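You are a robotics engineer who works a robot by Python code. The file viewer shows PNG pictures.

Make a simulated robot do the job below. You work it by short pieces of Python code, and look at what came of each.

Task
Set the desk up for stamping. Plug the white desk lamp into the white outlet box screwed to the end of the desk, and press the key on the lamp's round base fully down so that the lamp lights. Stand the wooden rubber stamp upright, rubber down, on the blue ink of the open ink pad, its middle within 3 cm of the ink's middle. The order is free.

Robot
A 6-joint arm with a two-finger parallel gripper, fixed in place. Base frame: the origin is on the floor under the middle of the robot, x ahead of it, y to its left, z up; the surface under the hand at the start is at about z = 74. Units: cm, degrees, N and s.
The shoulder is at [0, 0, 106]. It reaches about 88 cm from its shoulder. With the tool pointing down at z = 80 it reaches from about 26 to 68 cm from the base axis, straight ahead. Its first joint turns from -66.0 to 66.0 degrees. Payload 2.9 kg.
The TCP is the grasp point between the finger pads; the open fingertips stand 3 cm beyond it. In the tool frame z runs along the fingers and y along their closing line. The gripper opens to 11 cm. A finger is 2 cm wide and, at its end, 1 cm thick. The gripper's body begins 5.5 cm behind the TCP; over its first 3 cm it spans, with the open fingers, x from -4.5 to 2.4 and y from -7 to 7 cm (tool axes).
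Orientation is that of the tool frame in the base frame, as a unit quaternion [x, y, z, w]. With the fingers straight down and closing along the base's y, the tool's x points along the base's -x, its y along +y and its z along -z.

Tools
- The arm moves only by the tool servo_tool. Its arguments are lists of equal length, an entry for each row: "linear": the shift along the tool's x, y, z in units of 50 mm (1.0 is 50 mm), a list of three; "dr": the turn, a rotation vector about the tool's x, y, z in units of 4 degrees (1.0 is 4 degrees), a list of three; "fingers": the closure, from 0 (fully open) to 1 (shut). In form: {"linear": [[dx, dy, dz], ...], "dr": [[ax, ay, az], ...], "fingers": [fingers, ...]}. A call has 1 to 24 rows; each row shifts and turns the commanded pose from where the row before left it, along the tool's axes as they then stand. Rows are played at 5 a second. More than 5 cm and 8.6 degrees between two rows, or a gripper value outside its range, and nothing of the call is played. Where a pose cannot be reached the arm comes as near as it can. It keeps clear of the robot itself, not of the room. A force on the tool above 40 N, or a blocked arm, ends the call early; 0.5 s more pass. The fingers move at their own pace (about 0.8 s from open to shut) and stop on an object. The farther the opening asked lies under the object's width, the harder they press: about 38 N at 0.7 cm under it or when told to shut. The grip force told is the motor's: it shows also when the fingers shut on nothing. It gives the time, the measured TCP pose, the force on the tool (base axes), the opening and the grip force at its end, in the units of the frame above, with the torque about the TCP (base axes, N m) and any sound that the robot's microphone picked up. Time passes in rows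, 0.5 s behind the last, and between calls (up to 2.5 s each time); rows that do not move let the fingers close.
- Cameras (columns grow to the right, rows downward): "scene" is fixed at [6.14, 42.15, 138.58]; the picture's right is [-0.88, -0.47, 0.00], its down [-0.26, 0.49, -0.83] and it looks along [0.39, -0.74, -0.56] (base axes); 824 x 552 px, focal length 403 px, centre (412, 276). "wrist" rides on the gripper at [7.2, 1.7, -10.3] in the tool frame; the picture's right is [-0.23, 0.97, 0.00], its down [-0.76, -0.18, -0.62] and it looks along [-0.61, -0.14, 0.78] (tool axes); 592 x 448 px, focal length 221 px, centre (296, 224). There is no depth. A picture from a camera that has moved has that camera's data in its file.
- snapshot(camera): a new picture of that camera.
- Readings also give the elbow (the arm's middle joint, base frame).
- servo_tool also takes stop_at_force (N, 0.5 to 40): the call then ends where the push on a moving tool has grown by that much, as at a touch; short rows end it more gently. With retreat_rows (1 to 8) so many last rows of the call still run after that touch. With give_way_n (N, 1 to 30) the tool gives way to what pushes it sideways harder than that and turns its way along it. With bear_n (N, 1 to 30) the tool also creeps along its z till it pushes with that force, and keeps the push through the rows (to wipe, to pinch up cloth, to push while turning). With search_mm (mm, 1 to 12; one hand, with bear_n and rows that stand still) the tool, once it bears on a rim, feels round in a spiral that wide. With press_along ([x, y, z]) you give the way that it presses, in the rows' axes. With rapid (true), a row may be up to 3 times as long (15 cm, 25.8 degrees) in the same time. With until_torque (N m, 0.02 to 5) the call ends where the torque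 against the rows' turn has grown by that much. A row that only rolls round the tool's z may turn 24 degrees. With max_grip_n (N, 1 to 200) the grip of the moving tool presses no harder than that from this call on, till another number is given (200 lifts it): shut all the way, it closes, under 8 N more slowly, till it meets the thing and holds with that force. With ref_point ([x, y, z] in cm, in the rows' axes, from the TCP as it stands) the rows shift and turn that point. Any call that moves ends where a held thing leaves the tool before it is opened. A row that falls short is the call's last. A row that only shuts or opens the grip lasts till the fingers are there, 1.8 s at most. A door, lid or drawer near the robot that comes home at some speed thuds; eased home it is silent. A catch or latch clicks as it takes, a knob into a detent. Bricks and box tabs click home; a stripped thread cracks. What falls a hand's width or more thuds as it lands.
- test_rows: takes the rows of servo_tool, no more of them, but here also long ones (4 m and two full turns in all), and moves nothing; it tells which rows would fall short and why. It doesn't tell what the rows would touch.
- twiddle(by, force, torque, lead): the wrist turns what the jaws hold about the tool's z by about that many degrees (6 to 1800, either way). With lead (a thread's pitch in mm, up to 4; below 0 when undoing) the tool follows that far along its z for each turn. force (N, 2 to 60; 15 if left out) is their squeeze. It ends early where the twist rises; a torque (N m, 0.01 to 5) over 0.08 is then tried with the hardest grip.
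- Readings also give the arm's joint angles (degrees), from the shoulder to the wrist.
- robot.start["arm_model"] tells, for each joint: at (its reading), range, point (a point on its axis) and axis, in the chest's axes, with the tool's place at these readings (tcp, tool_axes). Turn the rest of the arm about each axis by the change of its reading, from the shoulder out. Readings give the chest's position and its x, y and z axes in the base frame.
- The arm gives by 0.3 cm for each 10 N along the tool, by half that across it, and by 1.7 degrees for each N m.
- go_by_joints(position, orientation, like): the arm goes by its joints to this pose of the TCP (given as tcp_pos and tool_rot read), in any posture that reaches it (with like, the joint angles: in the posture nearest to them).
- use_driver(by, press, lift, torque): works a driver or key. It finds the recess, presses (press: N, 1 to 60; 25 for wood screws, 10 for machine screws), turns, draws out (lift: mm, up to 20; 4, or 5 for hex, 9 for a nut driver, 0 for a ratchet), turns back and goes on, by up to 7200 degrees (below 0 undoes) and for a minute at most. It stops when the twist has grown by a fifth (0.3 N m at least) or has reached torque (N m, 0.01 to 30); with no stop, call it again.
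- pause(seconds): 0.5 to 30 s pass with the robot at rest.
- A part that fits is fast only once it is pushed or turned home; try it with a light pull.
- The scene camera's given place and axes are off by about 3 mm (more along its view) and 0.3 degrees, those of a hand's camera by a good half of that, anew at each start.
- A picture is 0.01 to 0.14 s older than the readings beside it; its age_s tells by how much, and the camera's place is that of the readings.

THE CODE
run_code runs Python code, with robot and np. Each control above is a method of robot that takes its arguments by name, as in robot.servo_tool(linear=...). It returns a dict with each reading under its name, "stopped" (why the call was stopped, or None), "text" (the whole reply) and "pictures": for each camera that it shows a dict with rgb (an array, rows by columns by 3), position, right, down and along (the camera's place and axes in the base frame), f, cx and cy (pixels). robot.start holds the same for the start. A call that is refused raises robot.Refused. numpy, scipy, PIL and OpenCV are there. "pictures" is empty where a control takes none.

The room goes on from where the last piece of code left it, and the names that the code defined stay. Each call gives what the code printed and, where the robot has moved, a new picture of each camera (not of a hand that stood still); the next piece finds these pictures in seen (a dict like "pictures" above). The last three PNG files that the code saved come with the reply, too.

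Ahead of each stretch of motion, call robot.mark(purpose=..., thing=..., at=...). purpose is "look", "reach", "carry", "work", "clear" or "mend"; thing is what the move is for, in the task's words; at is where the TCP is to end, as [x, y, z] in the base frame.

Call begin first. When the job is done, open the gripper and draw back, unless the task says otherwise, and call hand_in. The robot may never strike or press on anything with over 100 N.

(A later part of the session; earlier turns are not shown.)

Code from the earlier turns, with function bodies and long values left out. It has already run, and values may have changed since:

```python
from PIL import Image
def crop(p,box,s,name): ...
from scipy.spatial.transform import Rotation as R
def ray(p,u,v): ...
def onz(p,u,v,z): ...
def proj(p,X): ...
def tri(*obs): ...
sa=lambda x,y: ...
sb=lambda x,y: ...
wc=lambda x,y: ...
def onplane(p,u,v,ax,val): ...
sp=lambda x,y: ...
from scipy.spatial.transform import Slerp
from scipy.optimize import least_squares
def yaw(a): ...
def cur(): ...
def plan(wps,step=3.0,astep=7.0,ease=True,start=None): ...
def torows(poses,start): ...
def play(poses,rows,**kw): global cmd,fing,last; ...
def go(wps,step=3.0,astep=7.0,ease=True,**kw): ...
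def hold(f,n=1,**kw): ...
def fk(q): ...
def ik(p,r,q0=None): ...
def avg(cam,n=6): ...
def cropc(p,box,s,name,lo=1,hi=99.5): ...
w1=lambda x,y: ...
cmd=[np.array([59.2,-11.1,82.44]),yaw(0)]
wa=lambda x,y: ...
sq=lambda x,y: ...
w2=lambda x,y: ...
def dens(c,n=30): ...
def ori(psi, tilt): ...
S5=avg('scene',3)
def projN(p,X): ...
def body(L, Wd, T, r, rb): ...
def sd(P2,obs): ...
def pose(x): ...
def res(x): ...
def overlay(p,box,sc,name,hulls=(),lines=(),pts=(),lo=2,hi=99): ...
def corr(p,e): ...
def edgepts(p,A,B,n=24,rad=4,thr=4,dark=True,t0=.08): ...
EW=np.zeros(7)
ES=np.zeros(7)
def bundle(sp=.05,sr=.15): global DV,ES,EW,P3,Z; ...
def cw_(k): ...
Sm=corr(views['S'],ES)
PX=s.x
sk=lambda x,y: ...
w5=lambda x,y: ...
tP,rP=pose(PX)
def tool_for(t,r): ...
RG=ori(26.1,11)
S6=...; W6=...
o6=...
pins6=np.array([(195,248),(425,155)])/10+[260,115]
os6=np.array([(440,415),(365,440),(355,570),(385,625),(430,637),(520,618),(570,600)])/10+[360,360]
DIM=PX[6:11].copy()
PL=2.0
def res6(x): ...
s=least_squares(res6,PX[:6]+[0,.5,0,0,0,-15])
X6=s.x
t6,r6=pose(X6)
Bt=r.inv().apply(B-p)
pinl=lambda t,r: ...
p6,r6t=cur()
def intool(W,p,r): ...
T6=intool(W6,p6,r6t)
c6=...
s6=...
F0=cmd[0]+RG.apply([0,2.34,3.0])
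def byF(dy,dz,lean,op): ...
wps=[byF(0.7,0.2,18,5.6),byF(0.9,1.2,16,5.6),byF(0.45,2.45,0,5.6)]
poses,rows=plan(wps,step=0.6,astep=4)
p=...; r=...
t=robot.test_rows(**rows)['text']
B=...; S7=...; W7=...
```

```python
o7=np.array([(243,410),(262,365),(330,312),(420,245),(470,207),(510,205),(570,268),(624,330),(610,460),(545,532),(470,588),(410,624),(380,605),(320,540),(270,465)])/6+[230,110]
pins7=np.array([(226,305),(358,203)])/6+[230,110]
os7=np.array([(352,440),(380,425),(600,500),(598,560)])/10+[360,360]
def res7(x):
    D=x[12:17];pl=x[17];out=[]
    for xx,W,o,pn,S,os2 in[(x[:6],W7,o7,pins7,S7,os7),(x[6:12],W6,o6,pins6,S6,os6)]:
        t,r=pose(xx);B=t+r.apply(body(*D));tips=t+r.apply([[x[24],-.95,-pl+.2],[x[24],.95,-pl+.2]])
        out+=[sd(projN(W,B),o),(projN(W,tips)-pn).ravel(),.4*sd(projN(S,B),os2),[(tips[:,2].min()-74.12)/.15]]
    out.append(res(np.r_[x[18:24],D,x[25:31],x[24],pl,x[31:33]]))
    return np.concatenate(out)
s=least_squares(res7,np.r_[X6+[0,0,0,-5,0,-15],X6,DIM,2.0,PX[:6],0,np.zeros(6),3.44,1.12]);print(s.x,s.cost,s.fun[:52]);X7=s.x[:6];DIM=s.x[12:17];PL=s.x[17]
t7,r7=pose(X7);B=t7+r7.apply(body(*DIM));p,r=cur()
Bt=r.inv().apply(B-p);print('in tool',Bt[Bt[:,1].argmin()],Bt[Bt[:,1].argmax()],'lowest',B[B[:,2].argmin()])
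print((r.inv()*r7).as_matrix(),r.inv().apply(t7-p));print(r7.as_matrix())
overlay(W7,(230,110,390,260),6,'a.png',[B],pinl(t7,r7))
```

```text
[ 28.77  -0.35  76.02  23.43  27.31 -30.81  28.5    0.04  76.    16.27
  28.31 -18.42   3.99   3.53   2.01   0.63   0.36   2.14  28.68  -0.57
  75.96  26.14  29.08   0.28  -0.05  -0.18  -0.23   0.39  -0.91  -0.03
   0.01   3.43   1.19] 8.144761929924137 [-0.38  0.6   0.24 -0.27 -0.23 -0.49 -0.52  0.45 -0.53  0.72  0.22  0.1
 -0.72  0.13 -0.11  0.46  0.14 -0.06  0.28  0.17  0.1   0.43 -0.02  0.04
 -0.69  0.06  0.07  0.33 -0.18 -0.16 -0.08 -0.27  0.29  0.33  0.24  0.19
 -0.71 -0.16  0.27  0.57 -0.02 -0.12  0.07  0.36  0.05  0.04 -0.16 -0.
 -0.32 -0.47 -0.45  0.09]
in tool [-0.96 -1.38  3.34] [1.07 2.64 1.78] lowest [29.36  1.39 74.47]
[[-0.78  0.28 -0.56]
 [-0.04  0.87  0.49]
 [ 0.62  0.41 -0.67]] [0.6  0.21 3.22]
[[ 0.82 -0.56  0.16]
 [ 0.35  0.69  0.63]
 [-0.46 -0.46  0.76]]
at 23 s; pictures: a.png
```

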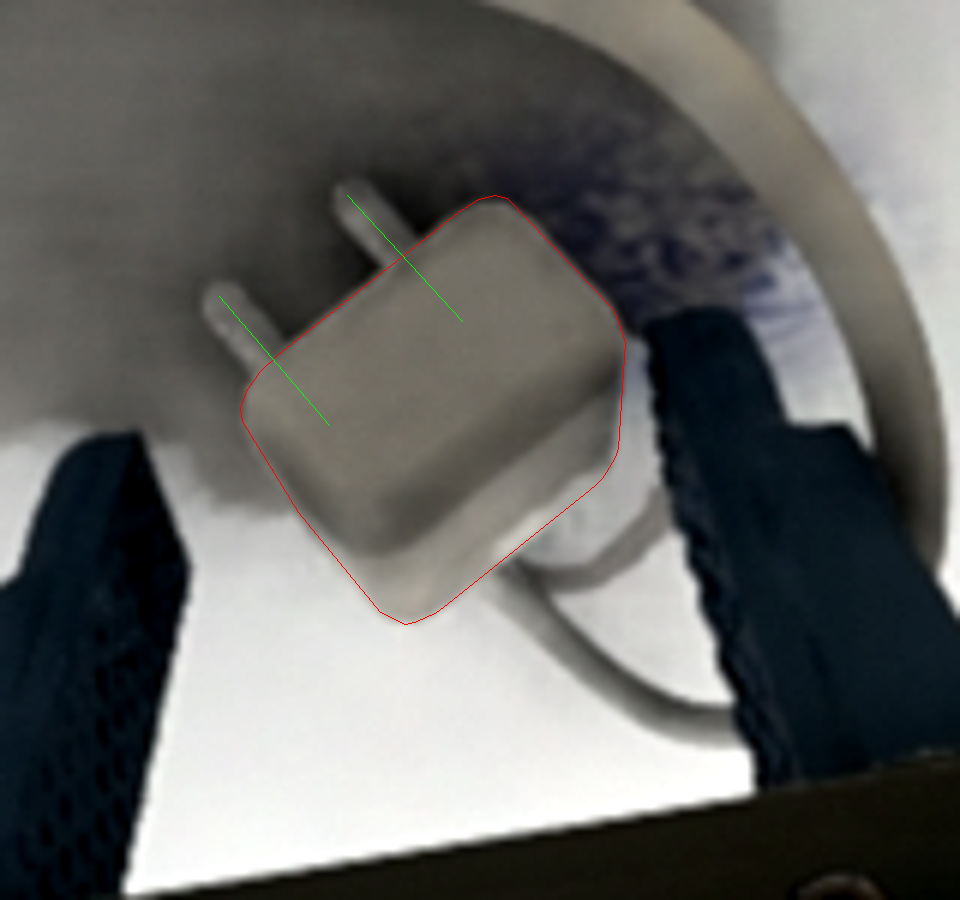

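```python
p7,r7t=cur()
c7=np.array([(520,590),(590,680),(700,725),(925,540),(908,420),(870,290),(800,170),(720,75),(600,10)])/6+[230,110]
c7=np.r_[c7,[(290,97),(260,89),(238,87),(215,96),(195,110)]]
s7=dens(np.array([(330,550),(240,572),(168,582),(250,588),(360,588),(450,592),(560,595),(640,598),(730,590),(765,530),(790,465),(760,390),(728,310)],float))/10+[360,360]
for a in c7:
    rs=[tri((W7,*a),(S7,*b)) for b in s7];e=np.array([r[1][0]+1e-4*i/len(s7) for i,r in enumerate(rs)])
    c=[i for i in range(len(e)) if e[i]==e[max(0,i-20):i+20].min() and e[i]<0.3 and 82>rs[i][0][2]>73]
    print(a,[(round(i/30,1),rs[i][0],'tool',r7t.inv().apply(rs[i][0]-p7),'plug',r7.inv().apply(rs[i][0]-t7)) for i in c])
for X in [(33.39,2.7,78.46),(32.03,2.44,80.2),(30.52,2.4,81.3),(28.45,1.89,81.63),(26.84,1.31,81.35),(25.8,.76,80.73),(24.97,.06,80.07),(24.61,-.81,78.89)]: print(rP.inv().apply(np.array(X)-tP))
```

```text
[316.67 208.33] [(0.9, array([32.51,  2.35, 75.31]), 'tool', array([-3.72,  0.99,  4.8 ]), 'plug', array([4.33, 0.11, 1.74])), (2.6, array([32.98,  2.55, 74.81]), 'tool', array([-4.12,  0.97,  5.38]), 'plug', array([5.01, 0.22, 1.56]))]
[328.33 223.33] [(2.0, array([33.4 ,  3.63, 75.98]), 'tool', array([-5.18,  1.75,  4.4 ]), 'plug', array([5.19, 0.2 , 3.19]))]
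[346.67 230.83] [(1.6, array([32.14,  4.4 , 77.75]), 'tool', array([-4.75,  3.  ,  2.51]), 'plug', array([3.64, 0.63, 4.83])), (2.3, array([32.29,  4.5 , 77.61]), 'tool', array([-4.9 ,  3.02,  2.68]), 'plug', array([3.85, 0.68, 4.81]))]
[384.17 200.  ] [(5.3, array([26.8 ,  3.8 , 79.97]), 'tool', array([-0.21,  4.8 , -0.65]), 'plug', array([-1.96,  2.18,  5.3 ]))]
[381.33 180.  ] [(5.9, array([25.75,  3.1 , 79.76]), 'tool', array([ 1.05,  4.63, -0.69]), 'plug', array([-2.96,  2.37,  4.54]))]
[375.   158.33] [(6.7, array([24.88,  2.4 , 79.4 ]), 'tool', array([ 2.19,  4.38, -0.55]), 'plug', array([-3.75,  2.53,  3.69]))]
[363.33 138.33] [(7.3, array([24.31,  1.64, 78.89]), 'tool', array([ 3.12,  3.95, -0.21]), 'plug', array([-4.25,  2.56,  2.74]))]
[350.  122.5] [(7.6, array([23.98,  0.95, 78.35]), 'tool', array([3.81, 3.48, 0.2 ]), 'plug', array([-4.51,  2.51,  1.84])), (10.0, array([22.85, -0.18, 81.22]), 'tool', array([ 4.74,  2.96, -2.91]), 'plug', array([-7.16,  1.05,  3.14]))]
[330.   111.67] [(7.8, array([24.05,  0.16, 77.41]), 'tool', array([4.27, 2.73, 1.07]), 'plug', array([-4.31,  2.34,  0.63])), (9.5, array([23.17, -0.53, 79.82]), 'tool', array([ 4.88,  2.49, -1.5 ]), 'plug', array([-6.37,  1.26,  1.9 ]))]
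[290.  97.] [(7.9, array([24.68, -1.6 , 74.94]), 'tool', array([4.96, 0.87, 3.46]), 'plug', array([-3.28,  1.9 , -2.26])), (9.2, array([23.83, -1.85, 77.38]), 'tool', array([5.34, 1.02, 0.89]), 'plug', array([-5.18,  1.09, -0.69]))]
[260.  89.] [(9.4, array([24.33, -3.25, 75.79]), 'tool', array([ 5.81, -0.45,  2.42]), 'plug', array([-4.54,  0.56, -2.69]))]
[238.  87.] [(10.0, array([24.53, -4.35, 75.63]), 'tool', array([ 6.13, -1.53,  2.51]), 'plug', array([-4.69, -0.24, -3.47]))]
[215.  96.] [(10.6, array([25.47, -5.61, 75.  ]), 'tool', array([ 5.98, -3.07,  3.19]), 'plug', array([-4.09, -1.35, -4.6 ]))]
[195. 110.] [(11.4, array([26.5 , -6.77, 74.86]), 'tool', array([ 5.59, -4.57,  3.41]), 'plug', array([-3.59, -2.67, -5.27]))]
[3.76 0.87 4.88]
[1.75 1.23 5.77]
[0.02 1.86 6.08]
[-1.97  2.32  5.37]
[-3.33  2.5   4.32]
[-4.07  2.47  3.21]
[-4.68  2.2   2.13]
[-4.73  1.58  0.75]
at 23 s; pictures: none, as the robot has not moved
```

```python
piv=np.array([0,0,2.4]);C=cmd[0]+cmd[1].apply(piv+[-0.1,0.1,0])
r8=RG*R.from_euler('zx',[-13,2],degrees=True)
poses,rows=plan([(C-r8.apply(piv),r8,1-4.5/11)],step=.6,astep=4)
t=robot.test_rows(**rows)['text'];print(t)
if 'every row' in t:
    play(poses,rows)
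    W8=corr(avg('wrist',3),EW);overlay(W8,(230,110,390,260),6,'a.png')
    S8=corr(avg('scene',3),ES);overlay(S8,(360,360,450,450),10,'b.png')
```

```text
every row is in reach
time: 24.8
tcp_pos: [28.95, -0.26, 79.45]
tool_rot: [-0.332, 0.938, -0.006, 0.098]
force: [0.3, -0.7, 0.1]
ft_torque: [-0.03, 0.01, -0.02]
width: 4.5
grip_force: 0.0
joint angles: [4.2, 43.9, 0.0, 145.7, -4.1, -20.3, -44.3]
elbow: [27.52, -2.06, 130.21]
joints allow a turn about the tool's z of: [210.0, -120.0]
chest position: [-0.02, -0.03, 105.91]
chest axes: [[1.0, 0.0, 0.0], [0.0, 1.0, 0.0], [0.0, 0.0, 1.0]]
at 25 s; pictures: scene, wrist, a.png, b.png
```

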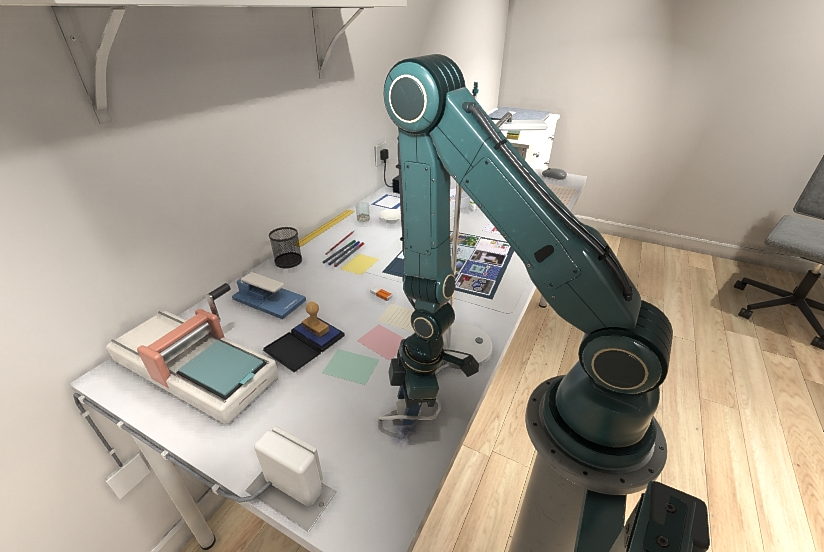

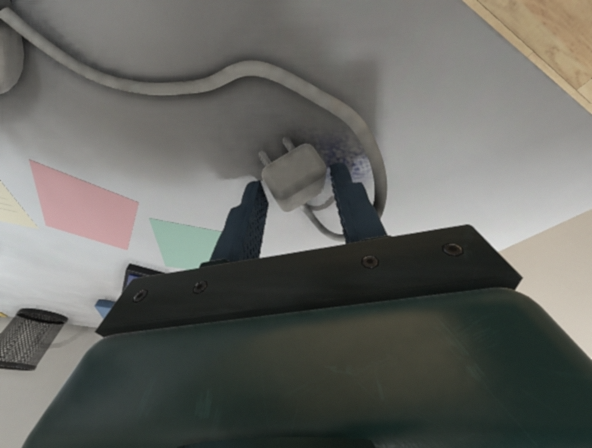

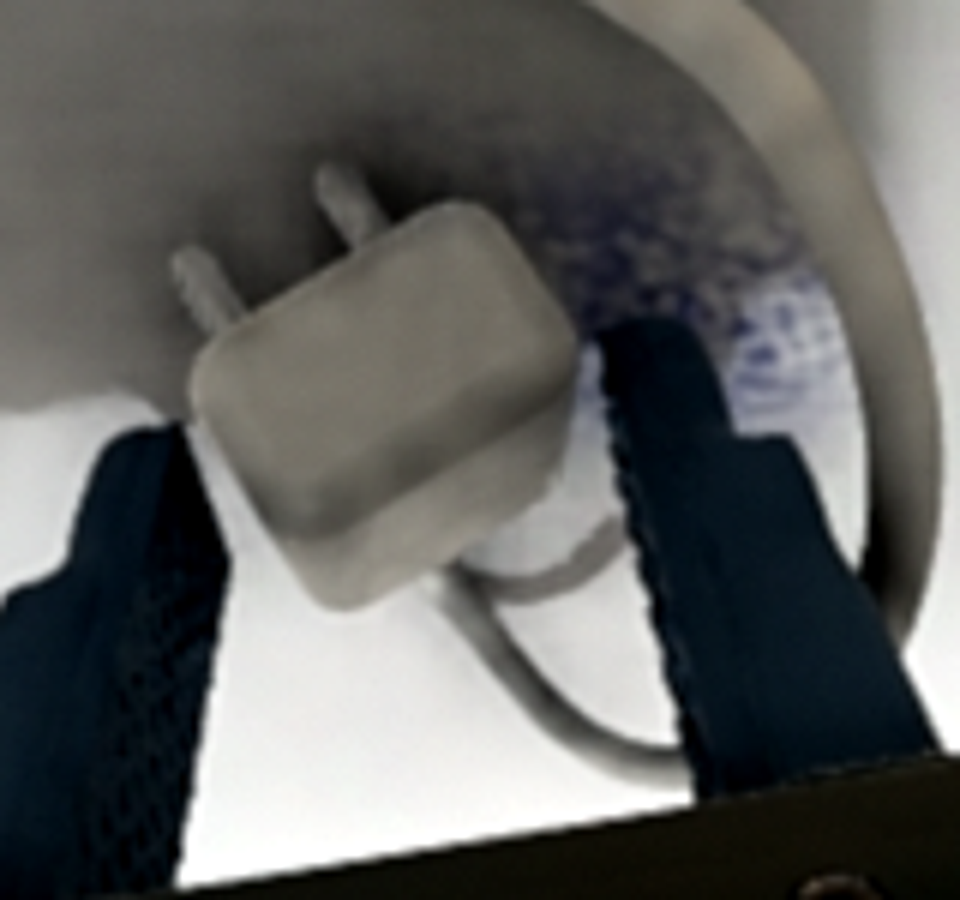

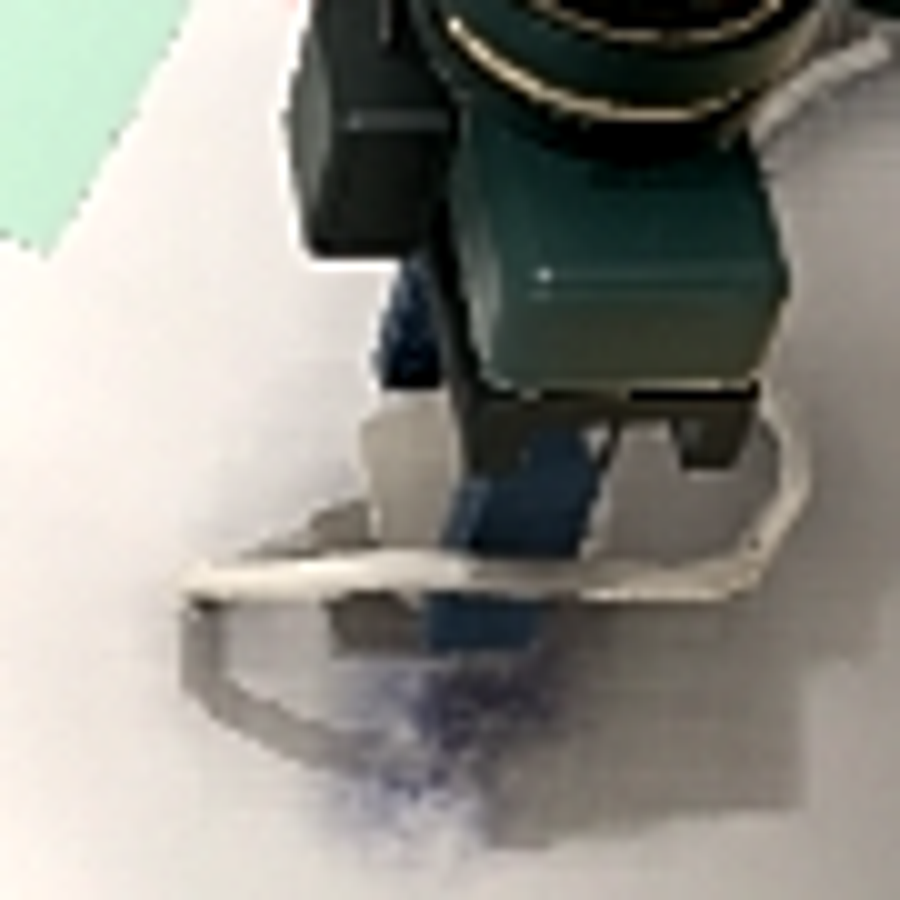

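```python
def fitplug(W,o,pn,x0,table=True):
    def f(x):
        t,r=pose(x);B=t+r.apply(body(*DIM));tips=t+r.apply([[0,-.95,-PL+.2],[0,.95,-PL+.2]])
        return np.r_[sd(projN(W,B),o),(projN(W,tips)-pn).ravel(),(tips[:,2].min()-74.12)/.15*table]
    s=least_squares(f,x0);print(s.x,'max res',np.abs(s.fun).max());return s.x
o8=np.array([(188,385),(205,345),(290,288),(380,234),(445,200),(485,210),(530,270),(577,345),(560,460),(535,503),(440,568),(345,611),(305,590),(265,525),(220,460)])/6+[230,110]
X8=fitplug(W8,o8,np.array([(193,268),(337,185)])/6+[230,110],X7)
t8,r8p=pose(X8);B=t8+r8p.apply(body(*DIM));p,r=cur()
Bt=r.inv().apply(B-p);print('in tool',Bt[Bt[:,1].argmin()],Bt[Bt[:,1].argmax()],'lowest',B[B[:,2].argmin()])
print((r.inv()*r8p).as_matrix(),r.inv().apply(t8-p))
```

```text
[ 29.    -1.07  76.01  29.51  27.8  -31.03] max res 1.1970233266598598
in tool [-0.26 -2.16  3.55] [1.44 2.   2.  ] lowest [29.39  0.71 74.44]
[[-0.77  0.17 -0.61]
 [-0.1   0.92  0.39]
 [ 0.63  0.36 -0.69]] [ 1.09 -0.4   3.34]
at 25 s; pictures: none, as the robot has not moved
```

```python
C=cmd[0]+cmd[1].apply(piv+[0.15,-0.2,0.05])
r9=cmd[1]*R.from_euler('zx',[-7,11],degrees=True)
poses,rows=plan([(C-r9.apply(piv),r9,1-4.4/11)],step=.6,astep=5,ease=False)
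poses=poses+[(poses[-1][0],poses[-1][1],1.0)];rows=torows(poses,cmd)
print(ik(*poses[-1][:2]))
t=robot.test_rows(**rows)['text'];print(t)
if 'every row' in t:
    play(poses,rows,max_grip_n=200)
    W9=corr(avg('wrist',3),EW);overlay(W9,(230,110,390,260),6,'a.png')
    S9=corr(avg('scene',3),ES);overlay(S9,(360,360,450,450),10,'b.png')
```

```text
(array([ -6.92,  46.46,   0.  , 147.  ,   8.77, -28.85, -34.71]), 1.28057503169636)
would fall short: row 2, 3 (row 2: joint 3 at its end (1 is at the shoulder); short by 0.3 cm and 4.0 degrees; no clear posture reaches the last pose from here; it does with the tool turned by [-14.0, 0.0, -5.0] degrees about the base axes)
at 25 s; pictures: scene, wrist
```

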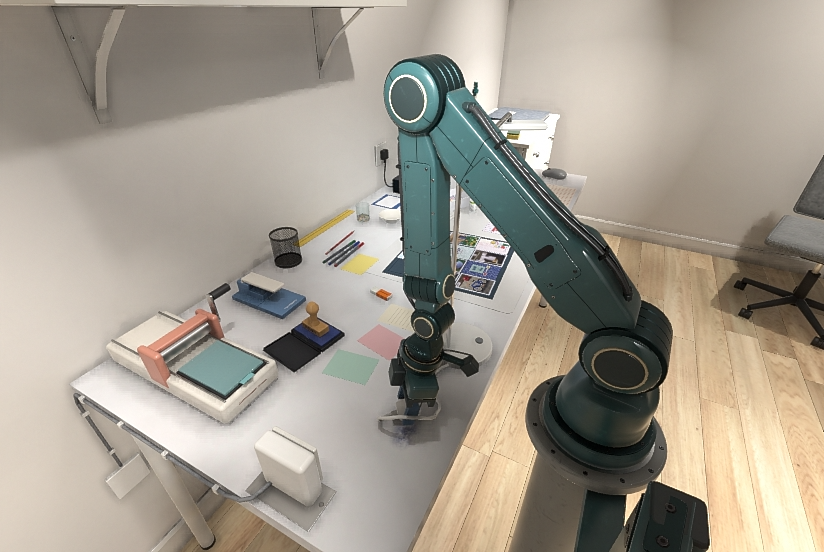

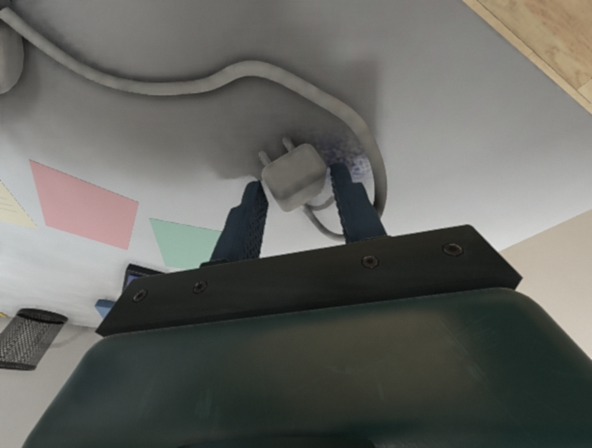

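```python
r9=cmd[1]*R.from_euler('zx',[-7,11],degrees=True)*R.from_euler('y',5.5,degrees=True)
poses,rows=plan([(C-r9.apply(piv),r9,1-4.4/11)],step=.6,astep=5.5,ease=False)
poses=poses+[(poses[-1][0],poses[-1][1],1.0)];rows=torows(poses,cmd)
print(ik(*poses[-1][:2]))
t=robot.test_rows(**rows)['text'];print(t)
if 'every row' in t:
    play(poses,rows,max_grip_n=200)
    W9=corr(avg('wrist',3),EW);overlay(W9,(230,110,390,260),6,'a.png')
    S9=corr(avg('scene',3),ES);overlay(S9,(360,360,450,450),10,'b.png')
```

```text
(array([-11.18,  45.6 ,   0.  , 146.91,  13.09, -23.63, -28.85]), 2.728099165217661e-12)
every row is in reach
time: 27.1
tcp_pos: [28.8, -0.11, 79.33]
tool_rot: [-0.372, 0.916, -0.125, 0.079]
force: [0.9, -0.1, 3.1]
ft_torque: [-0.02, 0.0, 0.02]
width: 3.73
grip_force: 38.2
joint angles: [-11.3, 45.7, 0.0, 146.8, 13.5, -23.7, -28.7]
elbow: [27.93, 5.35, 129.35]
joints allow a turn about the tool's z of: [200.0, -140.0]
chest position: [-0.02, -0.03, 105.91]
chest axes: [[1.0, 0.0, 0.0], [0.0, 1.0, 0.0], [0.0, 0.0, 1.0]]
at 27 s; pictures: scene, wrist, a.png, b.png
```

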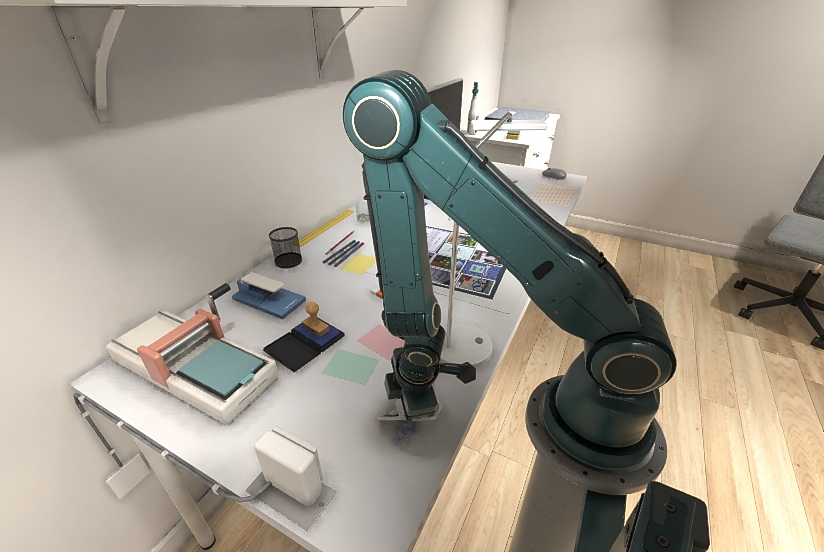

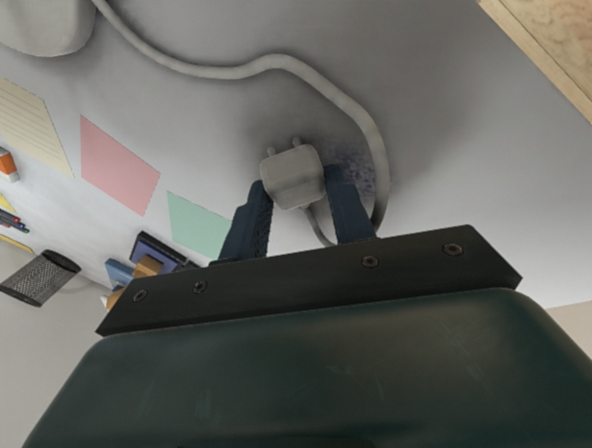

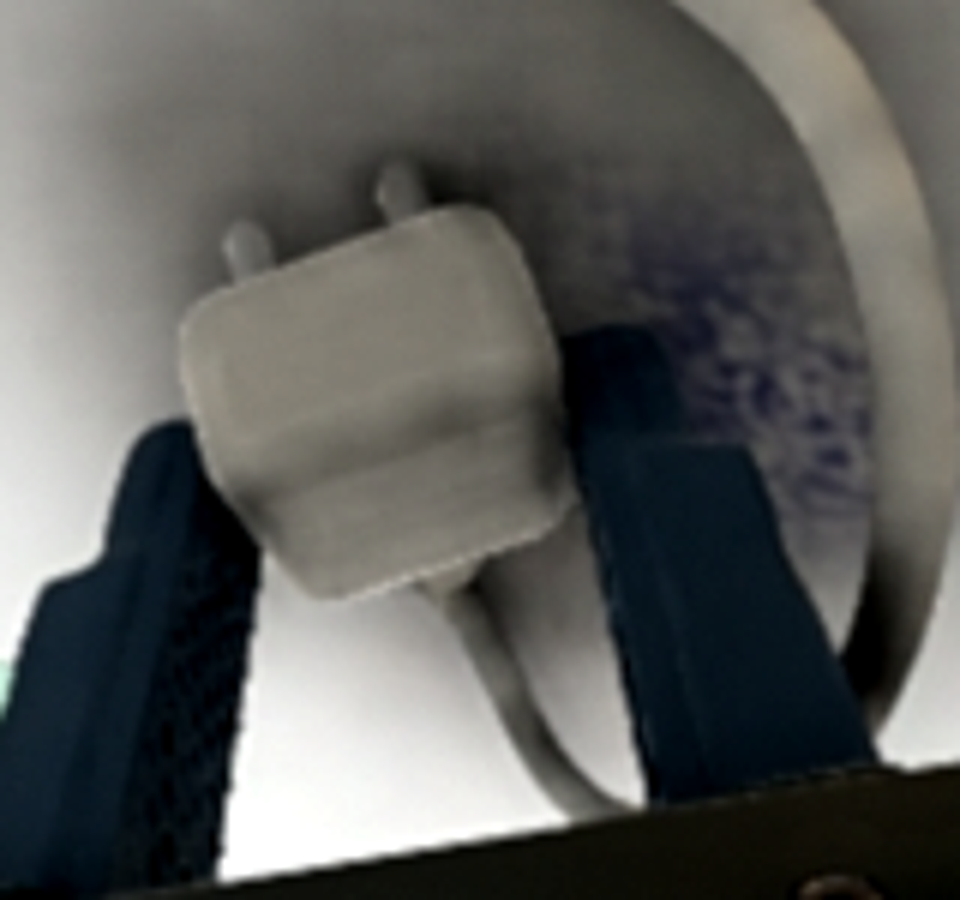

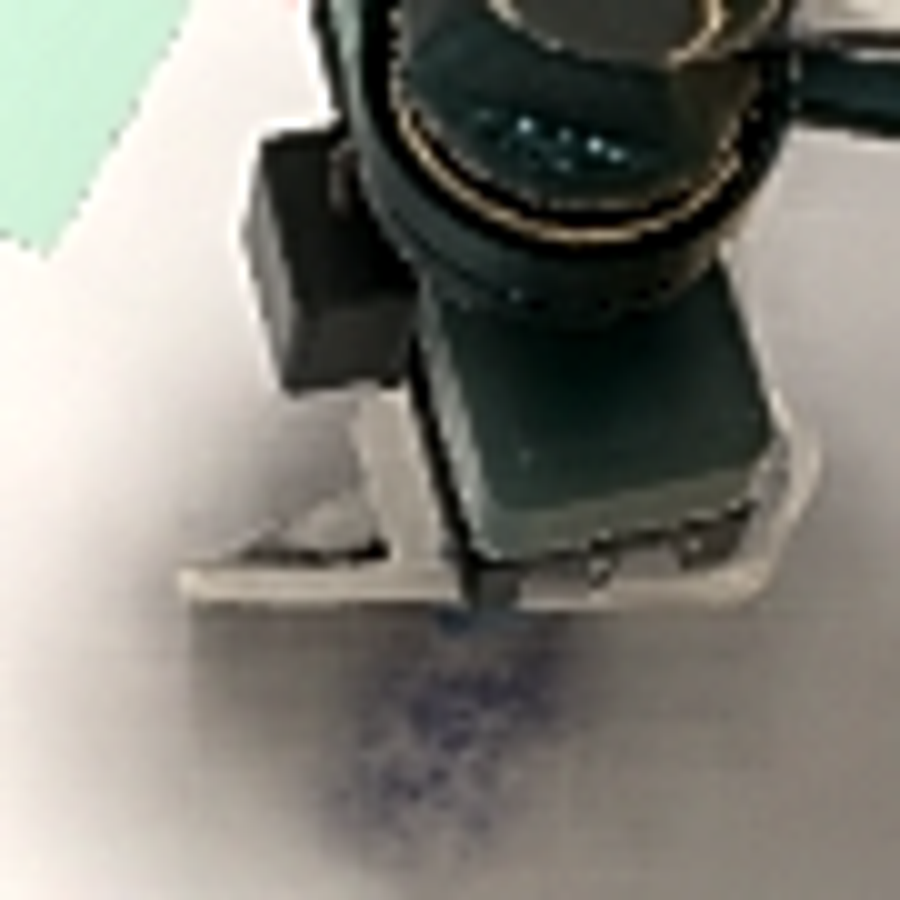

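```python
o9=np.array([(178,345),(200,300),(300,258),(385,228),(455,204),(495,220),(525,280),(557,365),(575,500),(550,527),(490,552),(400,588),(335,602),(300,590),(250,535),(205,465),(188,410)])/6+[230,110]
X9=fitplug(W9,o9,np.array([(245,245),(398,185)])/6+[230,110],X8)
t9,r9p=pose(X9);B=t9+r9p.apply(body(*DIM));p,r=cur()
Bt=r.inv().apply(B-p);print('in tool',Bt[Bt[:,1].argmin()],Bt[Bt[:,1].argmax()],'lowest',B[B[:,2].argmin()])
print((r.inv()*r9p).as_matrix(),r.inv().apply(t9-p))
print('finger corners in plug',r9p.inv().apply(p+r.apply([[1,-1.85,3.1],[1,-2.85,3.1],[-1,-1.85,3.1],[1,1.95,3.1],[-1,1.95,3.1]])-t9))
overlay(W9,(230,110,390,260),6,'a.png',[B],pinl(t9,r9p))
```

```text
[ 29.17  -1.38  76.14  35.33  30.23 -27.45] max res 1.0059019756756509
in tool [ 1.73 -1.98  2.39] [-1.05  1.82  2.98] lowest [29.33  0.45 74.6 ]
[[-0.83  0.11 -0.55]
 [ 0.02  0.99  0.15]
 [ 0.56  0.11 -0.82]] [ 0.8  -0.21  3.36]
finger corners in plug [[-0.35 -1.63 -0.15]
 [-0.38 -2.62 -0.31]
 [ 1.3  -1.84  0.96]
 [-0.26  2.12  0.43]
 [ 1.39  1.91  1.54]]
at 27 s; pictures: a.png
```

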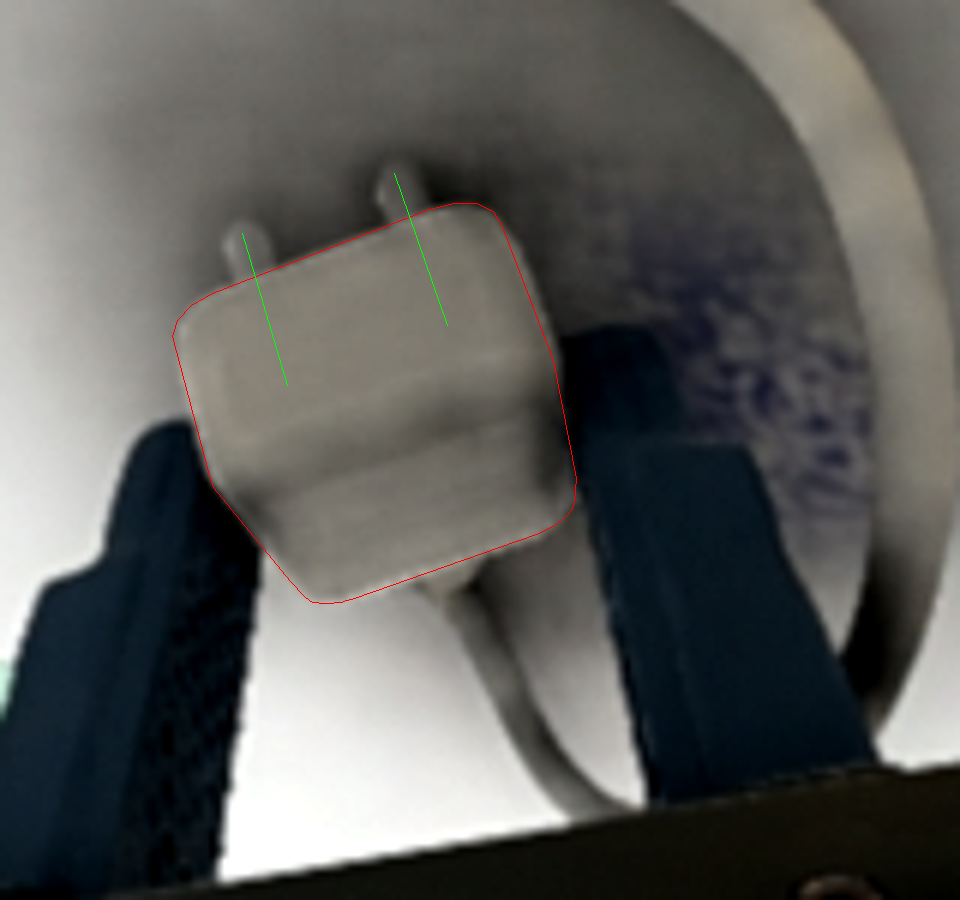

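```python
robot.mark(purpose='carry',thing="white desk lamp's plug",at=[39.0,11.5,81.0])
wps=[(cmd[0]+[1.2,0.3,3.0],Slerp([0,1],R.concatenate([cmd[1],yaw(40)]))(0.3)),((34.5,3.0,91),yaw(25))]
poses,rows=plan(wps,step=1.8,astep=5)
t=robot.test_rows(**rows)['text'];print(t)
if 'every row' in t:
    play(poses,rows)
    W10=corr(avg('wrist',3),EW);overlay(W10,(230,110,390,260),6,'a.png')
    S10=corr(avg('scene',3),ES);overlay(S10,(320,300,480,450),6,'b.png')
```

```text
every row is in reach
time: 29.6
tcp_pos: [34.29, 2.82, 90.92]
tool_rot: [-0.218, 0.976, -0.004, -0.002]
force: [-0.1, -5.7, -4.7]
ft_torque: [-0.28, -0.09, 0.18]
width: 3.59
grip_force: 38.1
joint angles: [-5.0, 25.2, 0.0, 129.1, 0.6, 25.8, -20.4]
elbow: [18.14, 1.65, 138.04]
joints allow a turn about the tool's z of: [190.0, -150.0]
chest position: [-0.02, -0.04, 105.91]
chest axes: [[1.0, 0.0, 0.0], [0.0, 1.0, 0.0001], [0.0, -0.0001, 1.0]]
at 30 s; pictures: scene, wrist, a.png, b.png
```

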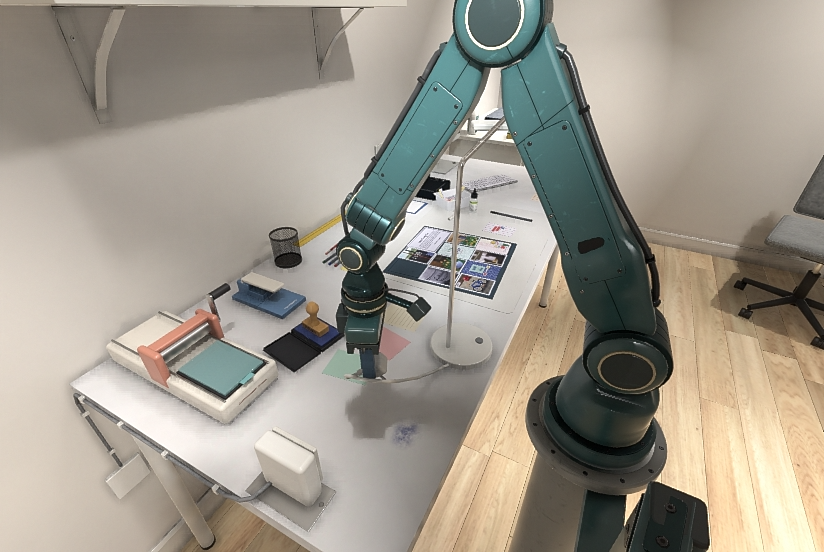

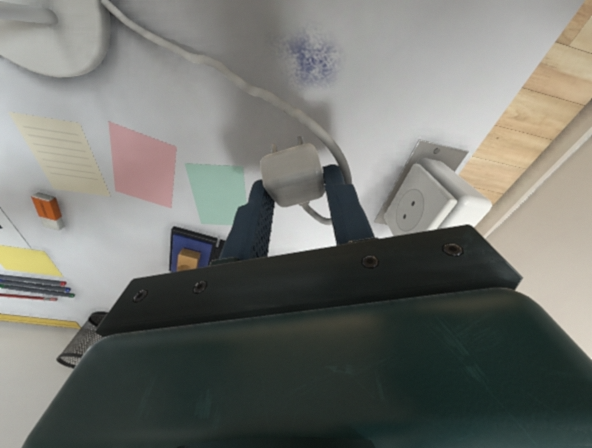

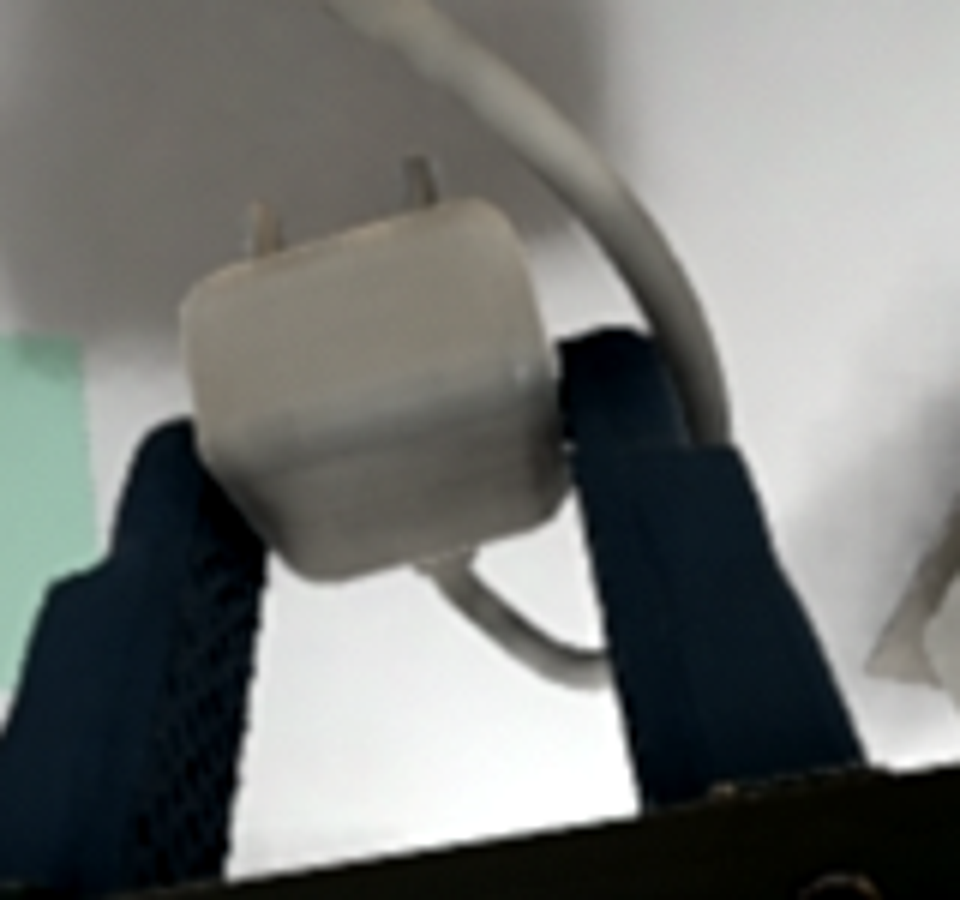

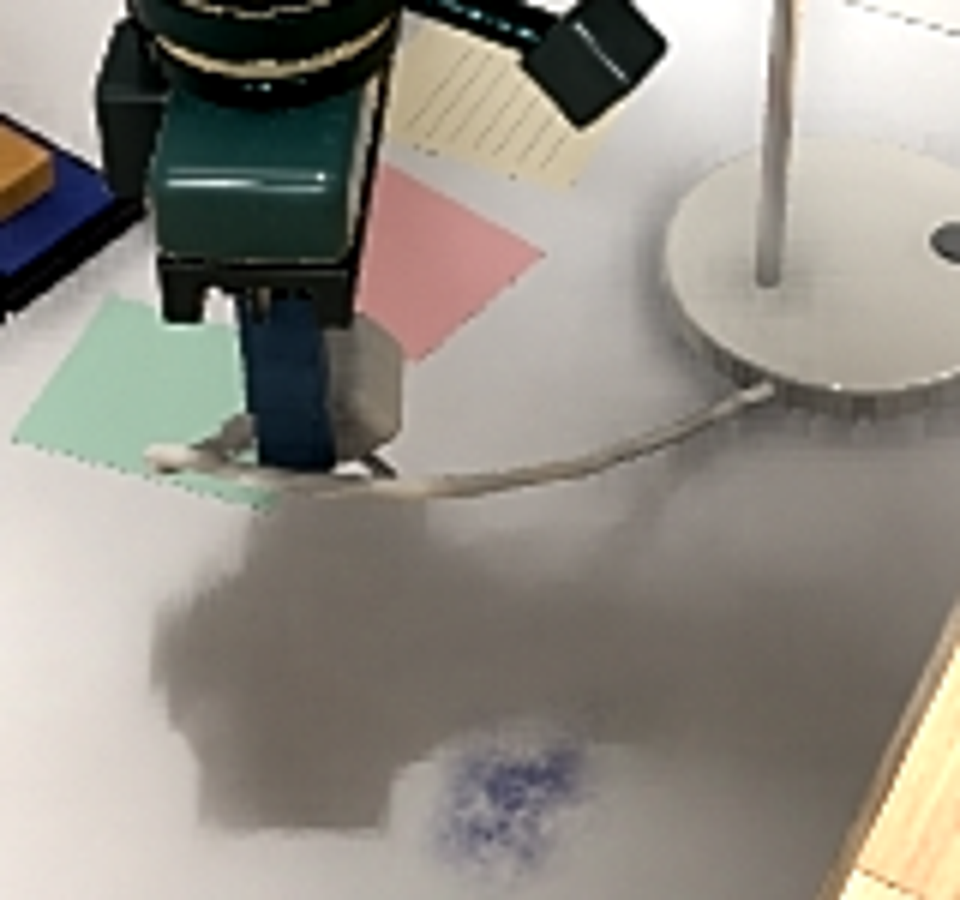

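```python
last=robot.pause(seconds=0.5);print(last['text'])
W10=corr(avg('wrist',4),EW);S10=corr(avg('scene',4),ES)
overlay(W10,(80,0,400,260),3.5,'a.png')
overlay(S10,(335,335,455,400),10,'b.png')
d=np.abs(S10['rgb'].astype(int)-S5['rgb'].astype(int))[140:400,400:520]
Image.fromarray(np.concatenate([S10['rgb'][300:380,420:500],Sm['rgb'][300:380,420:500]],1)).resize((1280,640),Image.BICUBIC).save('c.png')
```

```text
time: 30.1
tcp_pos: [34.29, 2.82, 90.96]
tool_rot: [-0.218, 0.976, -0.004, -0.002]
force: [-1.1, -4.5, -5.9]
mean force: [-1.37, -5.47, -4.47]
ft_torque: [-0.18, -0.06, 0.17]
width: 3.59
grip_force: 38.3
joint angles: [-5.0, 25.1, 0.0, 129.1, 0.6, 25.9, -20.4]
elbow: [18.14, 1.65, 138.04]
chest position: [-0.02, -0.04, 105.91]
chest axes: [[1.0, 0.0, 0.0], [0.0, 1.0, 0.0001], [0.0, -0.0001, 1.0]]
at 30 s; pictures: scene, wrist, a.png, b.png, c.png
```

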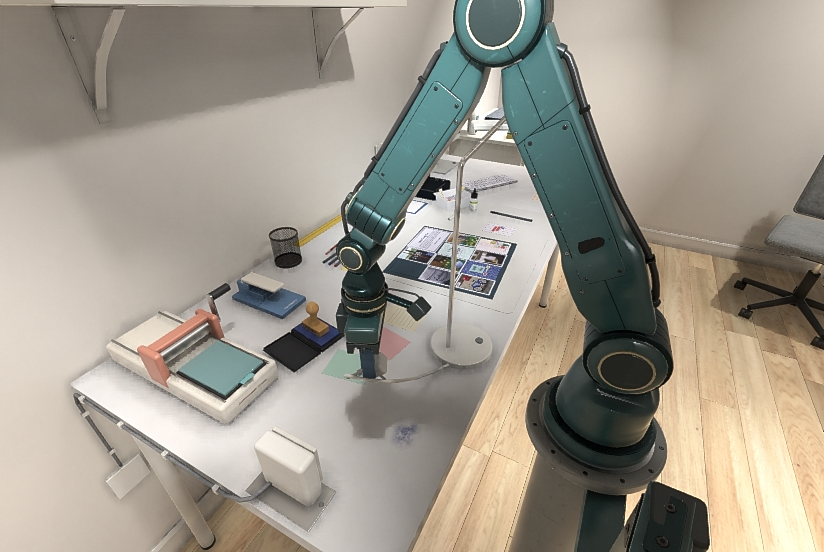

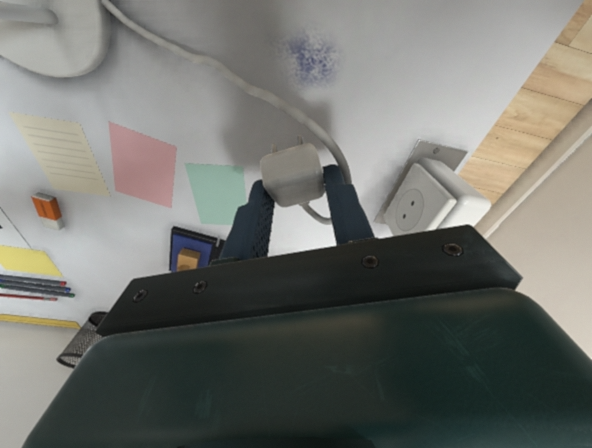

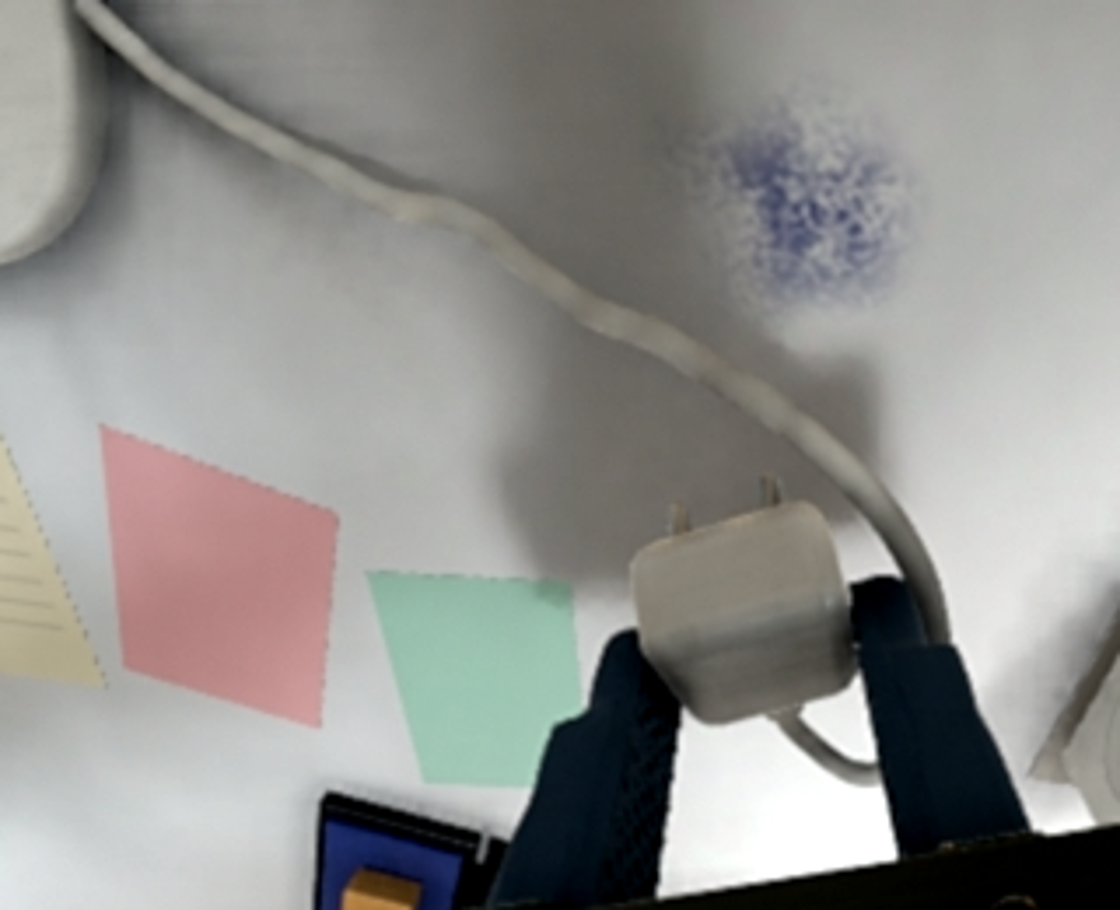

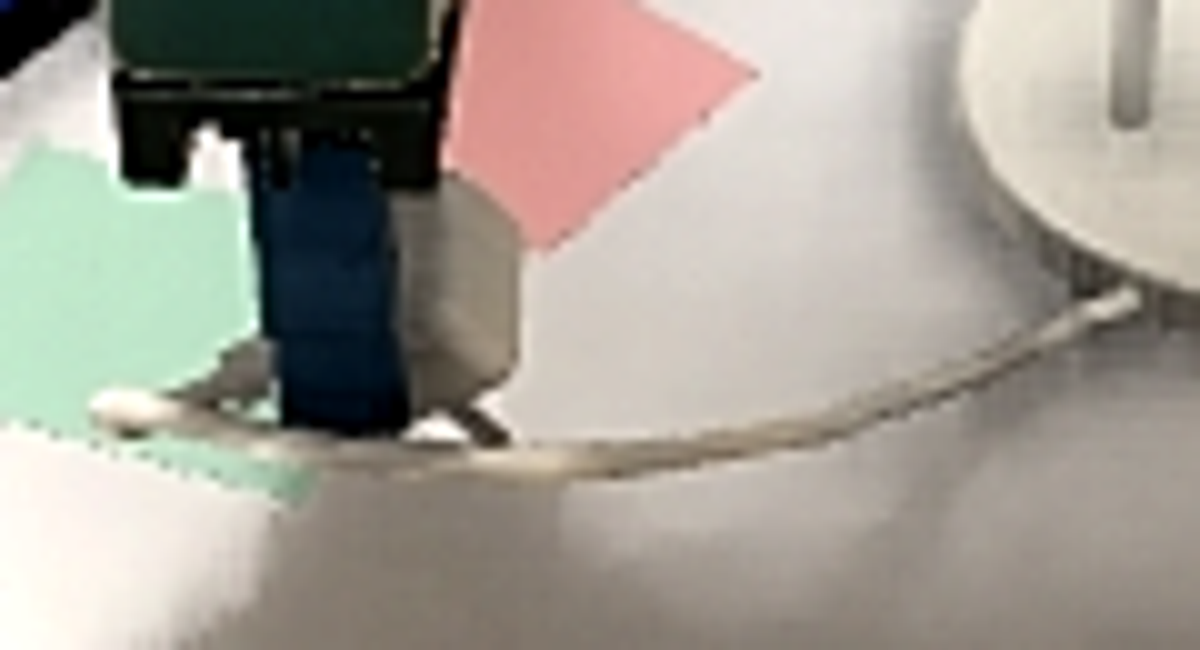

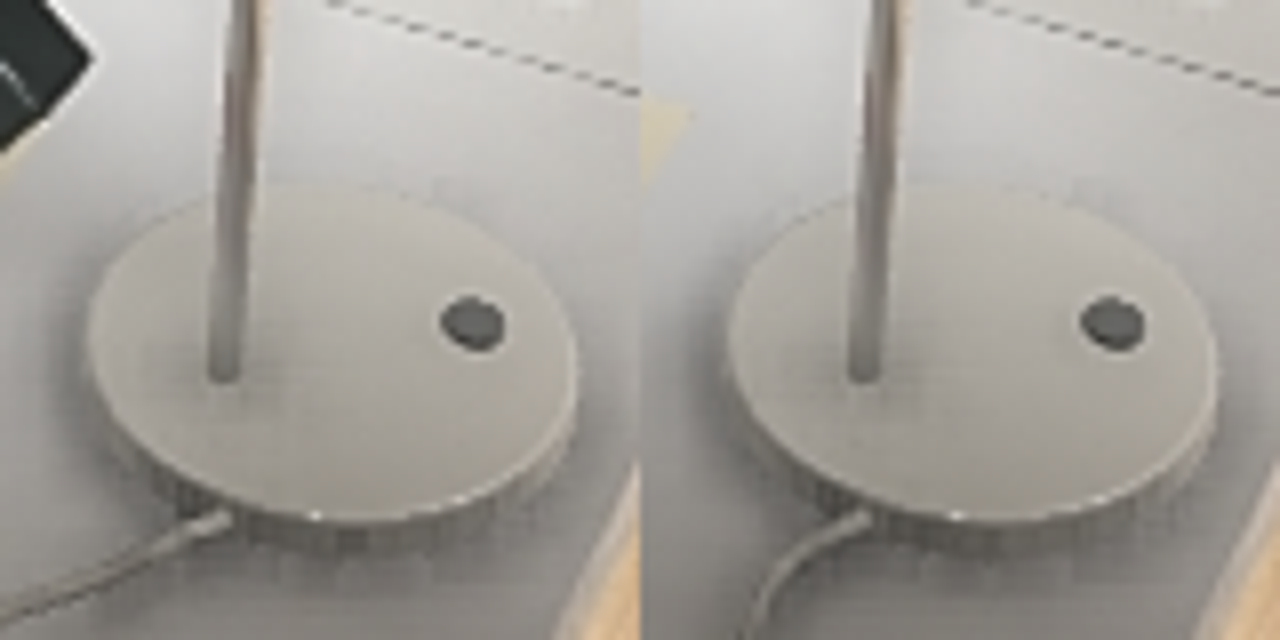

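```python
def match(W,cw,S,cs,zr=(73,100)):
    p,r=cur();sd_=dens(cs)
    for a in cw:
        rs=[tri((W,*a),(S,*b)) for b in sd_];e=np.array([x[1][0]+1e-4*i/len(sd_) for i,x in enumerate(rs)])
        c=[i for i in range(len(e)) if e[i]==e[max(0,i-20):i+20].min() and e[i]<0.3 and zr[1]>rs[i][0][2]>zr[0]]
        print(a,[(round(i/30,1),rs[i][0],'tool',r.inv().apply(rs[i][0]-p)) for i in c])
match(W10,np.array([(785,718),(815,750),(865,772),(937,635),(915,560),(870,495),(800,428),(720,375),(640,328),(560,290),(470,220),(400,203),(300,155),(190,95),(90,10)])/3.5+[80,0],S10,np.array([(260,365),(190,395),(130,420),(100,402),(160,405),(250,445),(350,458),(450,462),(560,462),(680,450),(800,430),(900,395),(1000,358),(1130,298)])/10+[335,335])
```

```text
[304.29 205.14] [(1.0, array([37.26,  4.02, 85.81]), 'tool', array([-3.23, -0.14,  5.13])), (4.2, array([37.53,  4.1 , 85.37]), 'tool', array([-3.51, -0.19,  5.57]))]
[312.86 214.29] [(2.3, array([37.98,  4.95, 85.88]), 'tool', array([-4.27,  0.4 ,  5.06])), (3.5, array([37.78,  4.88, 86.18]), 'tool', array([-4.06,  0.41,  4.75]))]
[327.14 220.57] [(2.6, array([37.37,  5.91, 87.28]), 'tool', array([-4.12,  1.51,  3.65]))]
[347.71 181.43] [(5.7, array([33.2 ,  5.92, 88.39]), 'tool', array([-0.35,  3.29,  2.55]))]
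[341.43 160.  ] [(6.5, array([32.04,  5.14, 88.05]), 'tool', array([1.03, 3.07, 2.89]))]
[328.57 141.43] [(7.3, array([31.27,  4.12, 87.43]), 'tool', array([2.16, 2.49, 3.53]))]
[308.57 122.29] [(7.9, array([30.71,  2.74, 86.34]), 'tool', array([3.25, 1.48, 4.63]))]
[285.71 107.14] [(8.5, array([30.41,  1.14, 85.05]), 'tool', array([4.19, 0.17, 5.94]))]
[262.86  93.71] [(9.0, array([30.2 , -0.6 , 83.59]), 'tool', array([ 5.11, -1.3 ,  7.41]))]
[240.    82.86] [(9.4, array([30.12, -2.53, 81.96]), 'tool', array([ 6.  , -3.  ,  9.05]))]
[214.29  62.86] [(10.2, array([29.4 , -4.79, 80.65]), 'tool', array([ 7.6 , -4.73, 10.39]))]
[194.29  58.  ] [(10.6, array([29.6 , -6.92, 78.86]), 'tool', array([ 8.32, -6.73, 12.19]))]
[165.71  44.29] [(11.4, array([ 29.33, -10.04,  76.81]), 'tool', array([ 9.88, -9.43, 14.27]))]
[134.29  27.14] [(12.3, array([ 28.83, -13.57,  74.81]), 'tool', array([ 11.82, -12.4 ,  16.3 ]))]
[105.71   2.86] [(13.0, array([ 27.66, -15.72,  74.66]), 'tool', array([ 13.79, -13.85,  16.48]))]
at 30 s; pictures: none, as the robot has not moved
```

```python
EX=np.array([27.45,-15.5,75.1])
K=np.array([1,3.0,2.9]);Kw=cmd[0]+cmd[1].apply(K);u=(EX-Kw)/np.linalg.norm(EX-Kw)
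ax=np.cross([0,0,-1],u);ax/=np.linalg.norm(ax)
r11=R.from_rotvec(ax*np.radians(35))*cmd[1]
print(r11.inv().apply(u))
poses,rows=plan([(Kw+u*0.5+[0,-0.5,0.8]-r11.apply(K),r11)],step=1,astep=5)
t=robot.test_rows(**rows)['text'];print(t,ik(*poses[-1][:2]))
if 'every row' in t:
    play(poses,rows)
    W11=corr(avg('wrist',3),EW);overlay(W11,(130,20,430,260),4,'a.png')
```

```text
[ 0.25 -0.32  0.92]
every row is in reach (array([-27.42,  36.19,   0.  , 116.62,  37.96,  44.94, -20.75]), 2.2182197165940693e-14)
time: 32.6
tcp_pos: [34.82, 4.0, 92.06]
tool_rot: [-0.207, 0.931, -0.271, -0.129]
force: [-1.4, -0.6, -1.3]
ft_torque: [-0.01, 0.0, 0.01]
width: 3.59
grip_force: 38.1
joint angles: [-27.4, 36.2, 0.0, 116.9, 37.7, 44.6, -20.5]
elbow: [21.13, 11.19, 133.93]
joints allow a turn about the tool's z of: [190.0, -150.0]
chest position: [-0.02, -0.03, 105.91]
chest axes: [[1.0, 0.0, 0.0], [0.0, 1.0, 0.0], [0.0, 0.0, 1.0]]
at 33 s; pictures: scene, wrist, a.png
```

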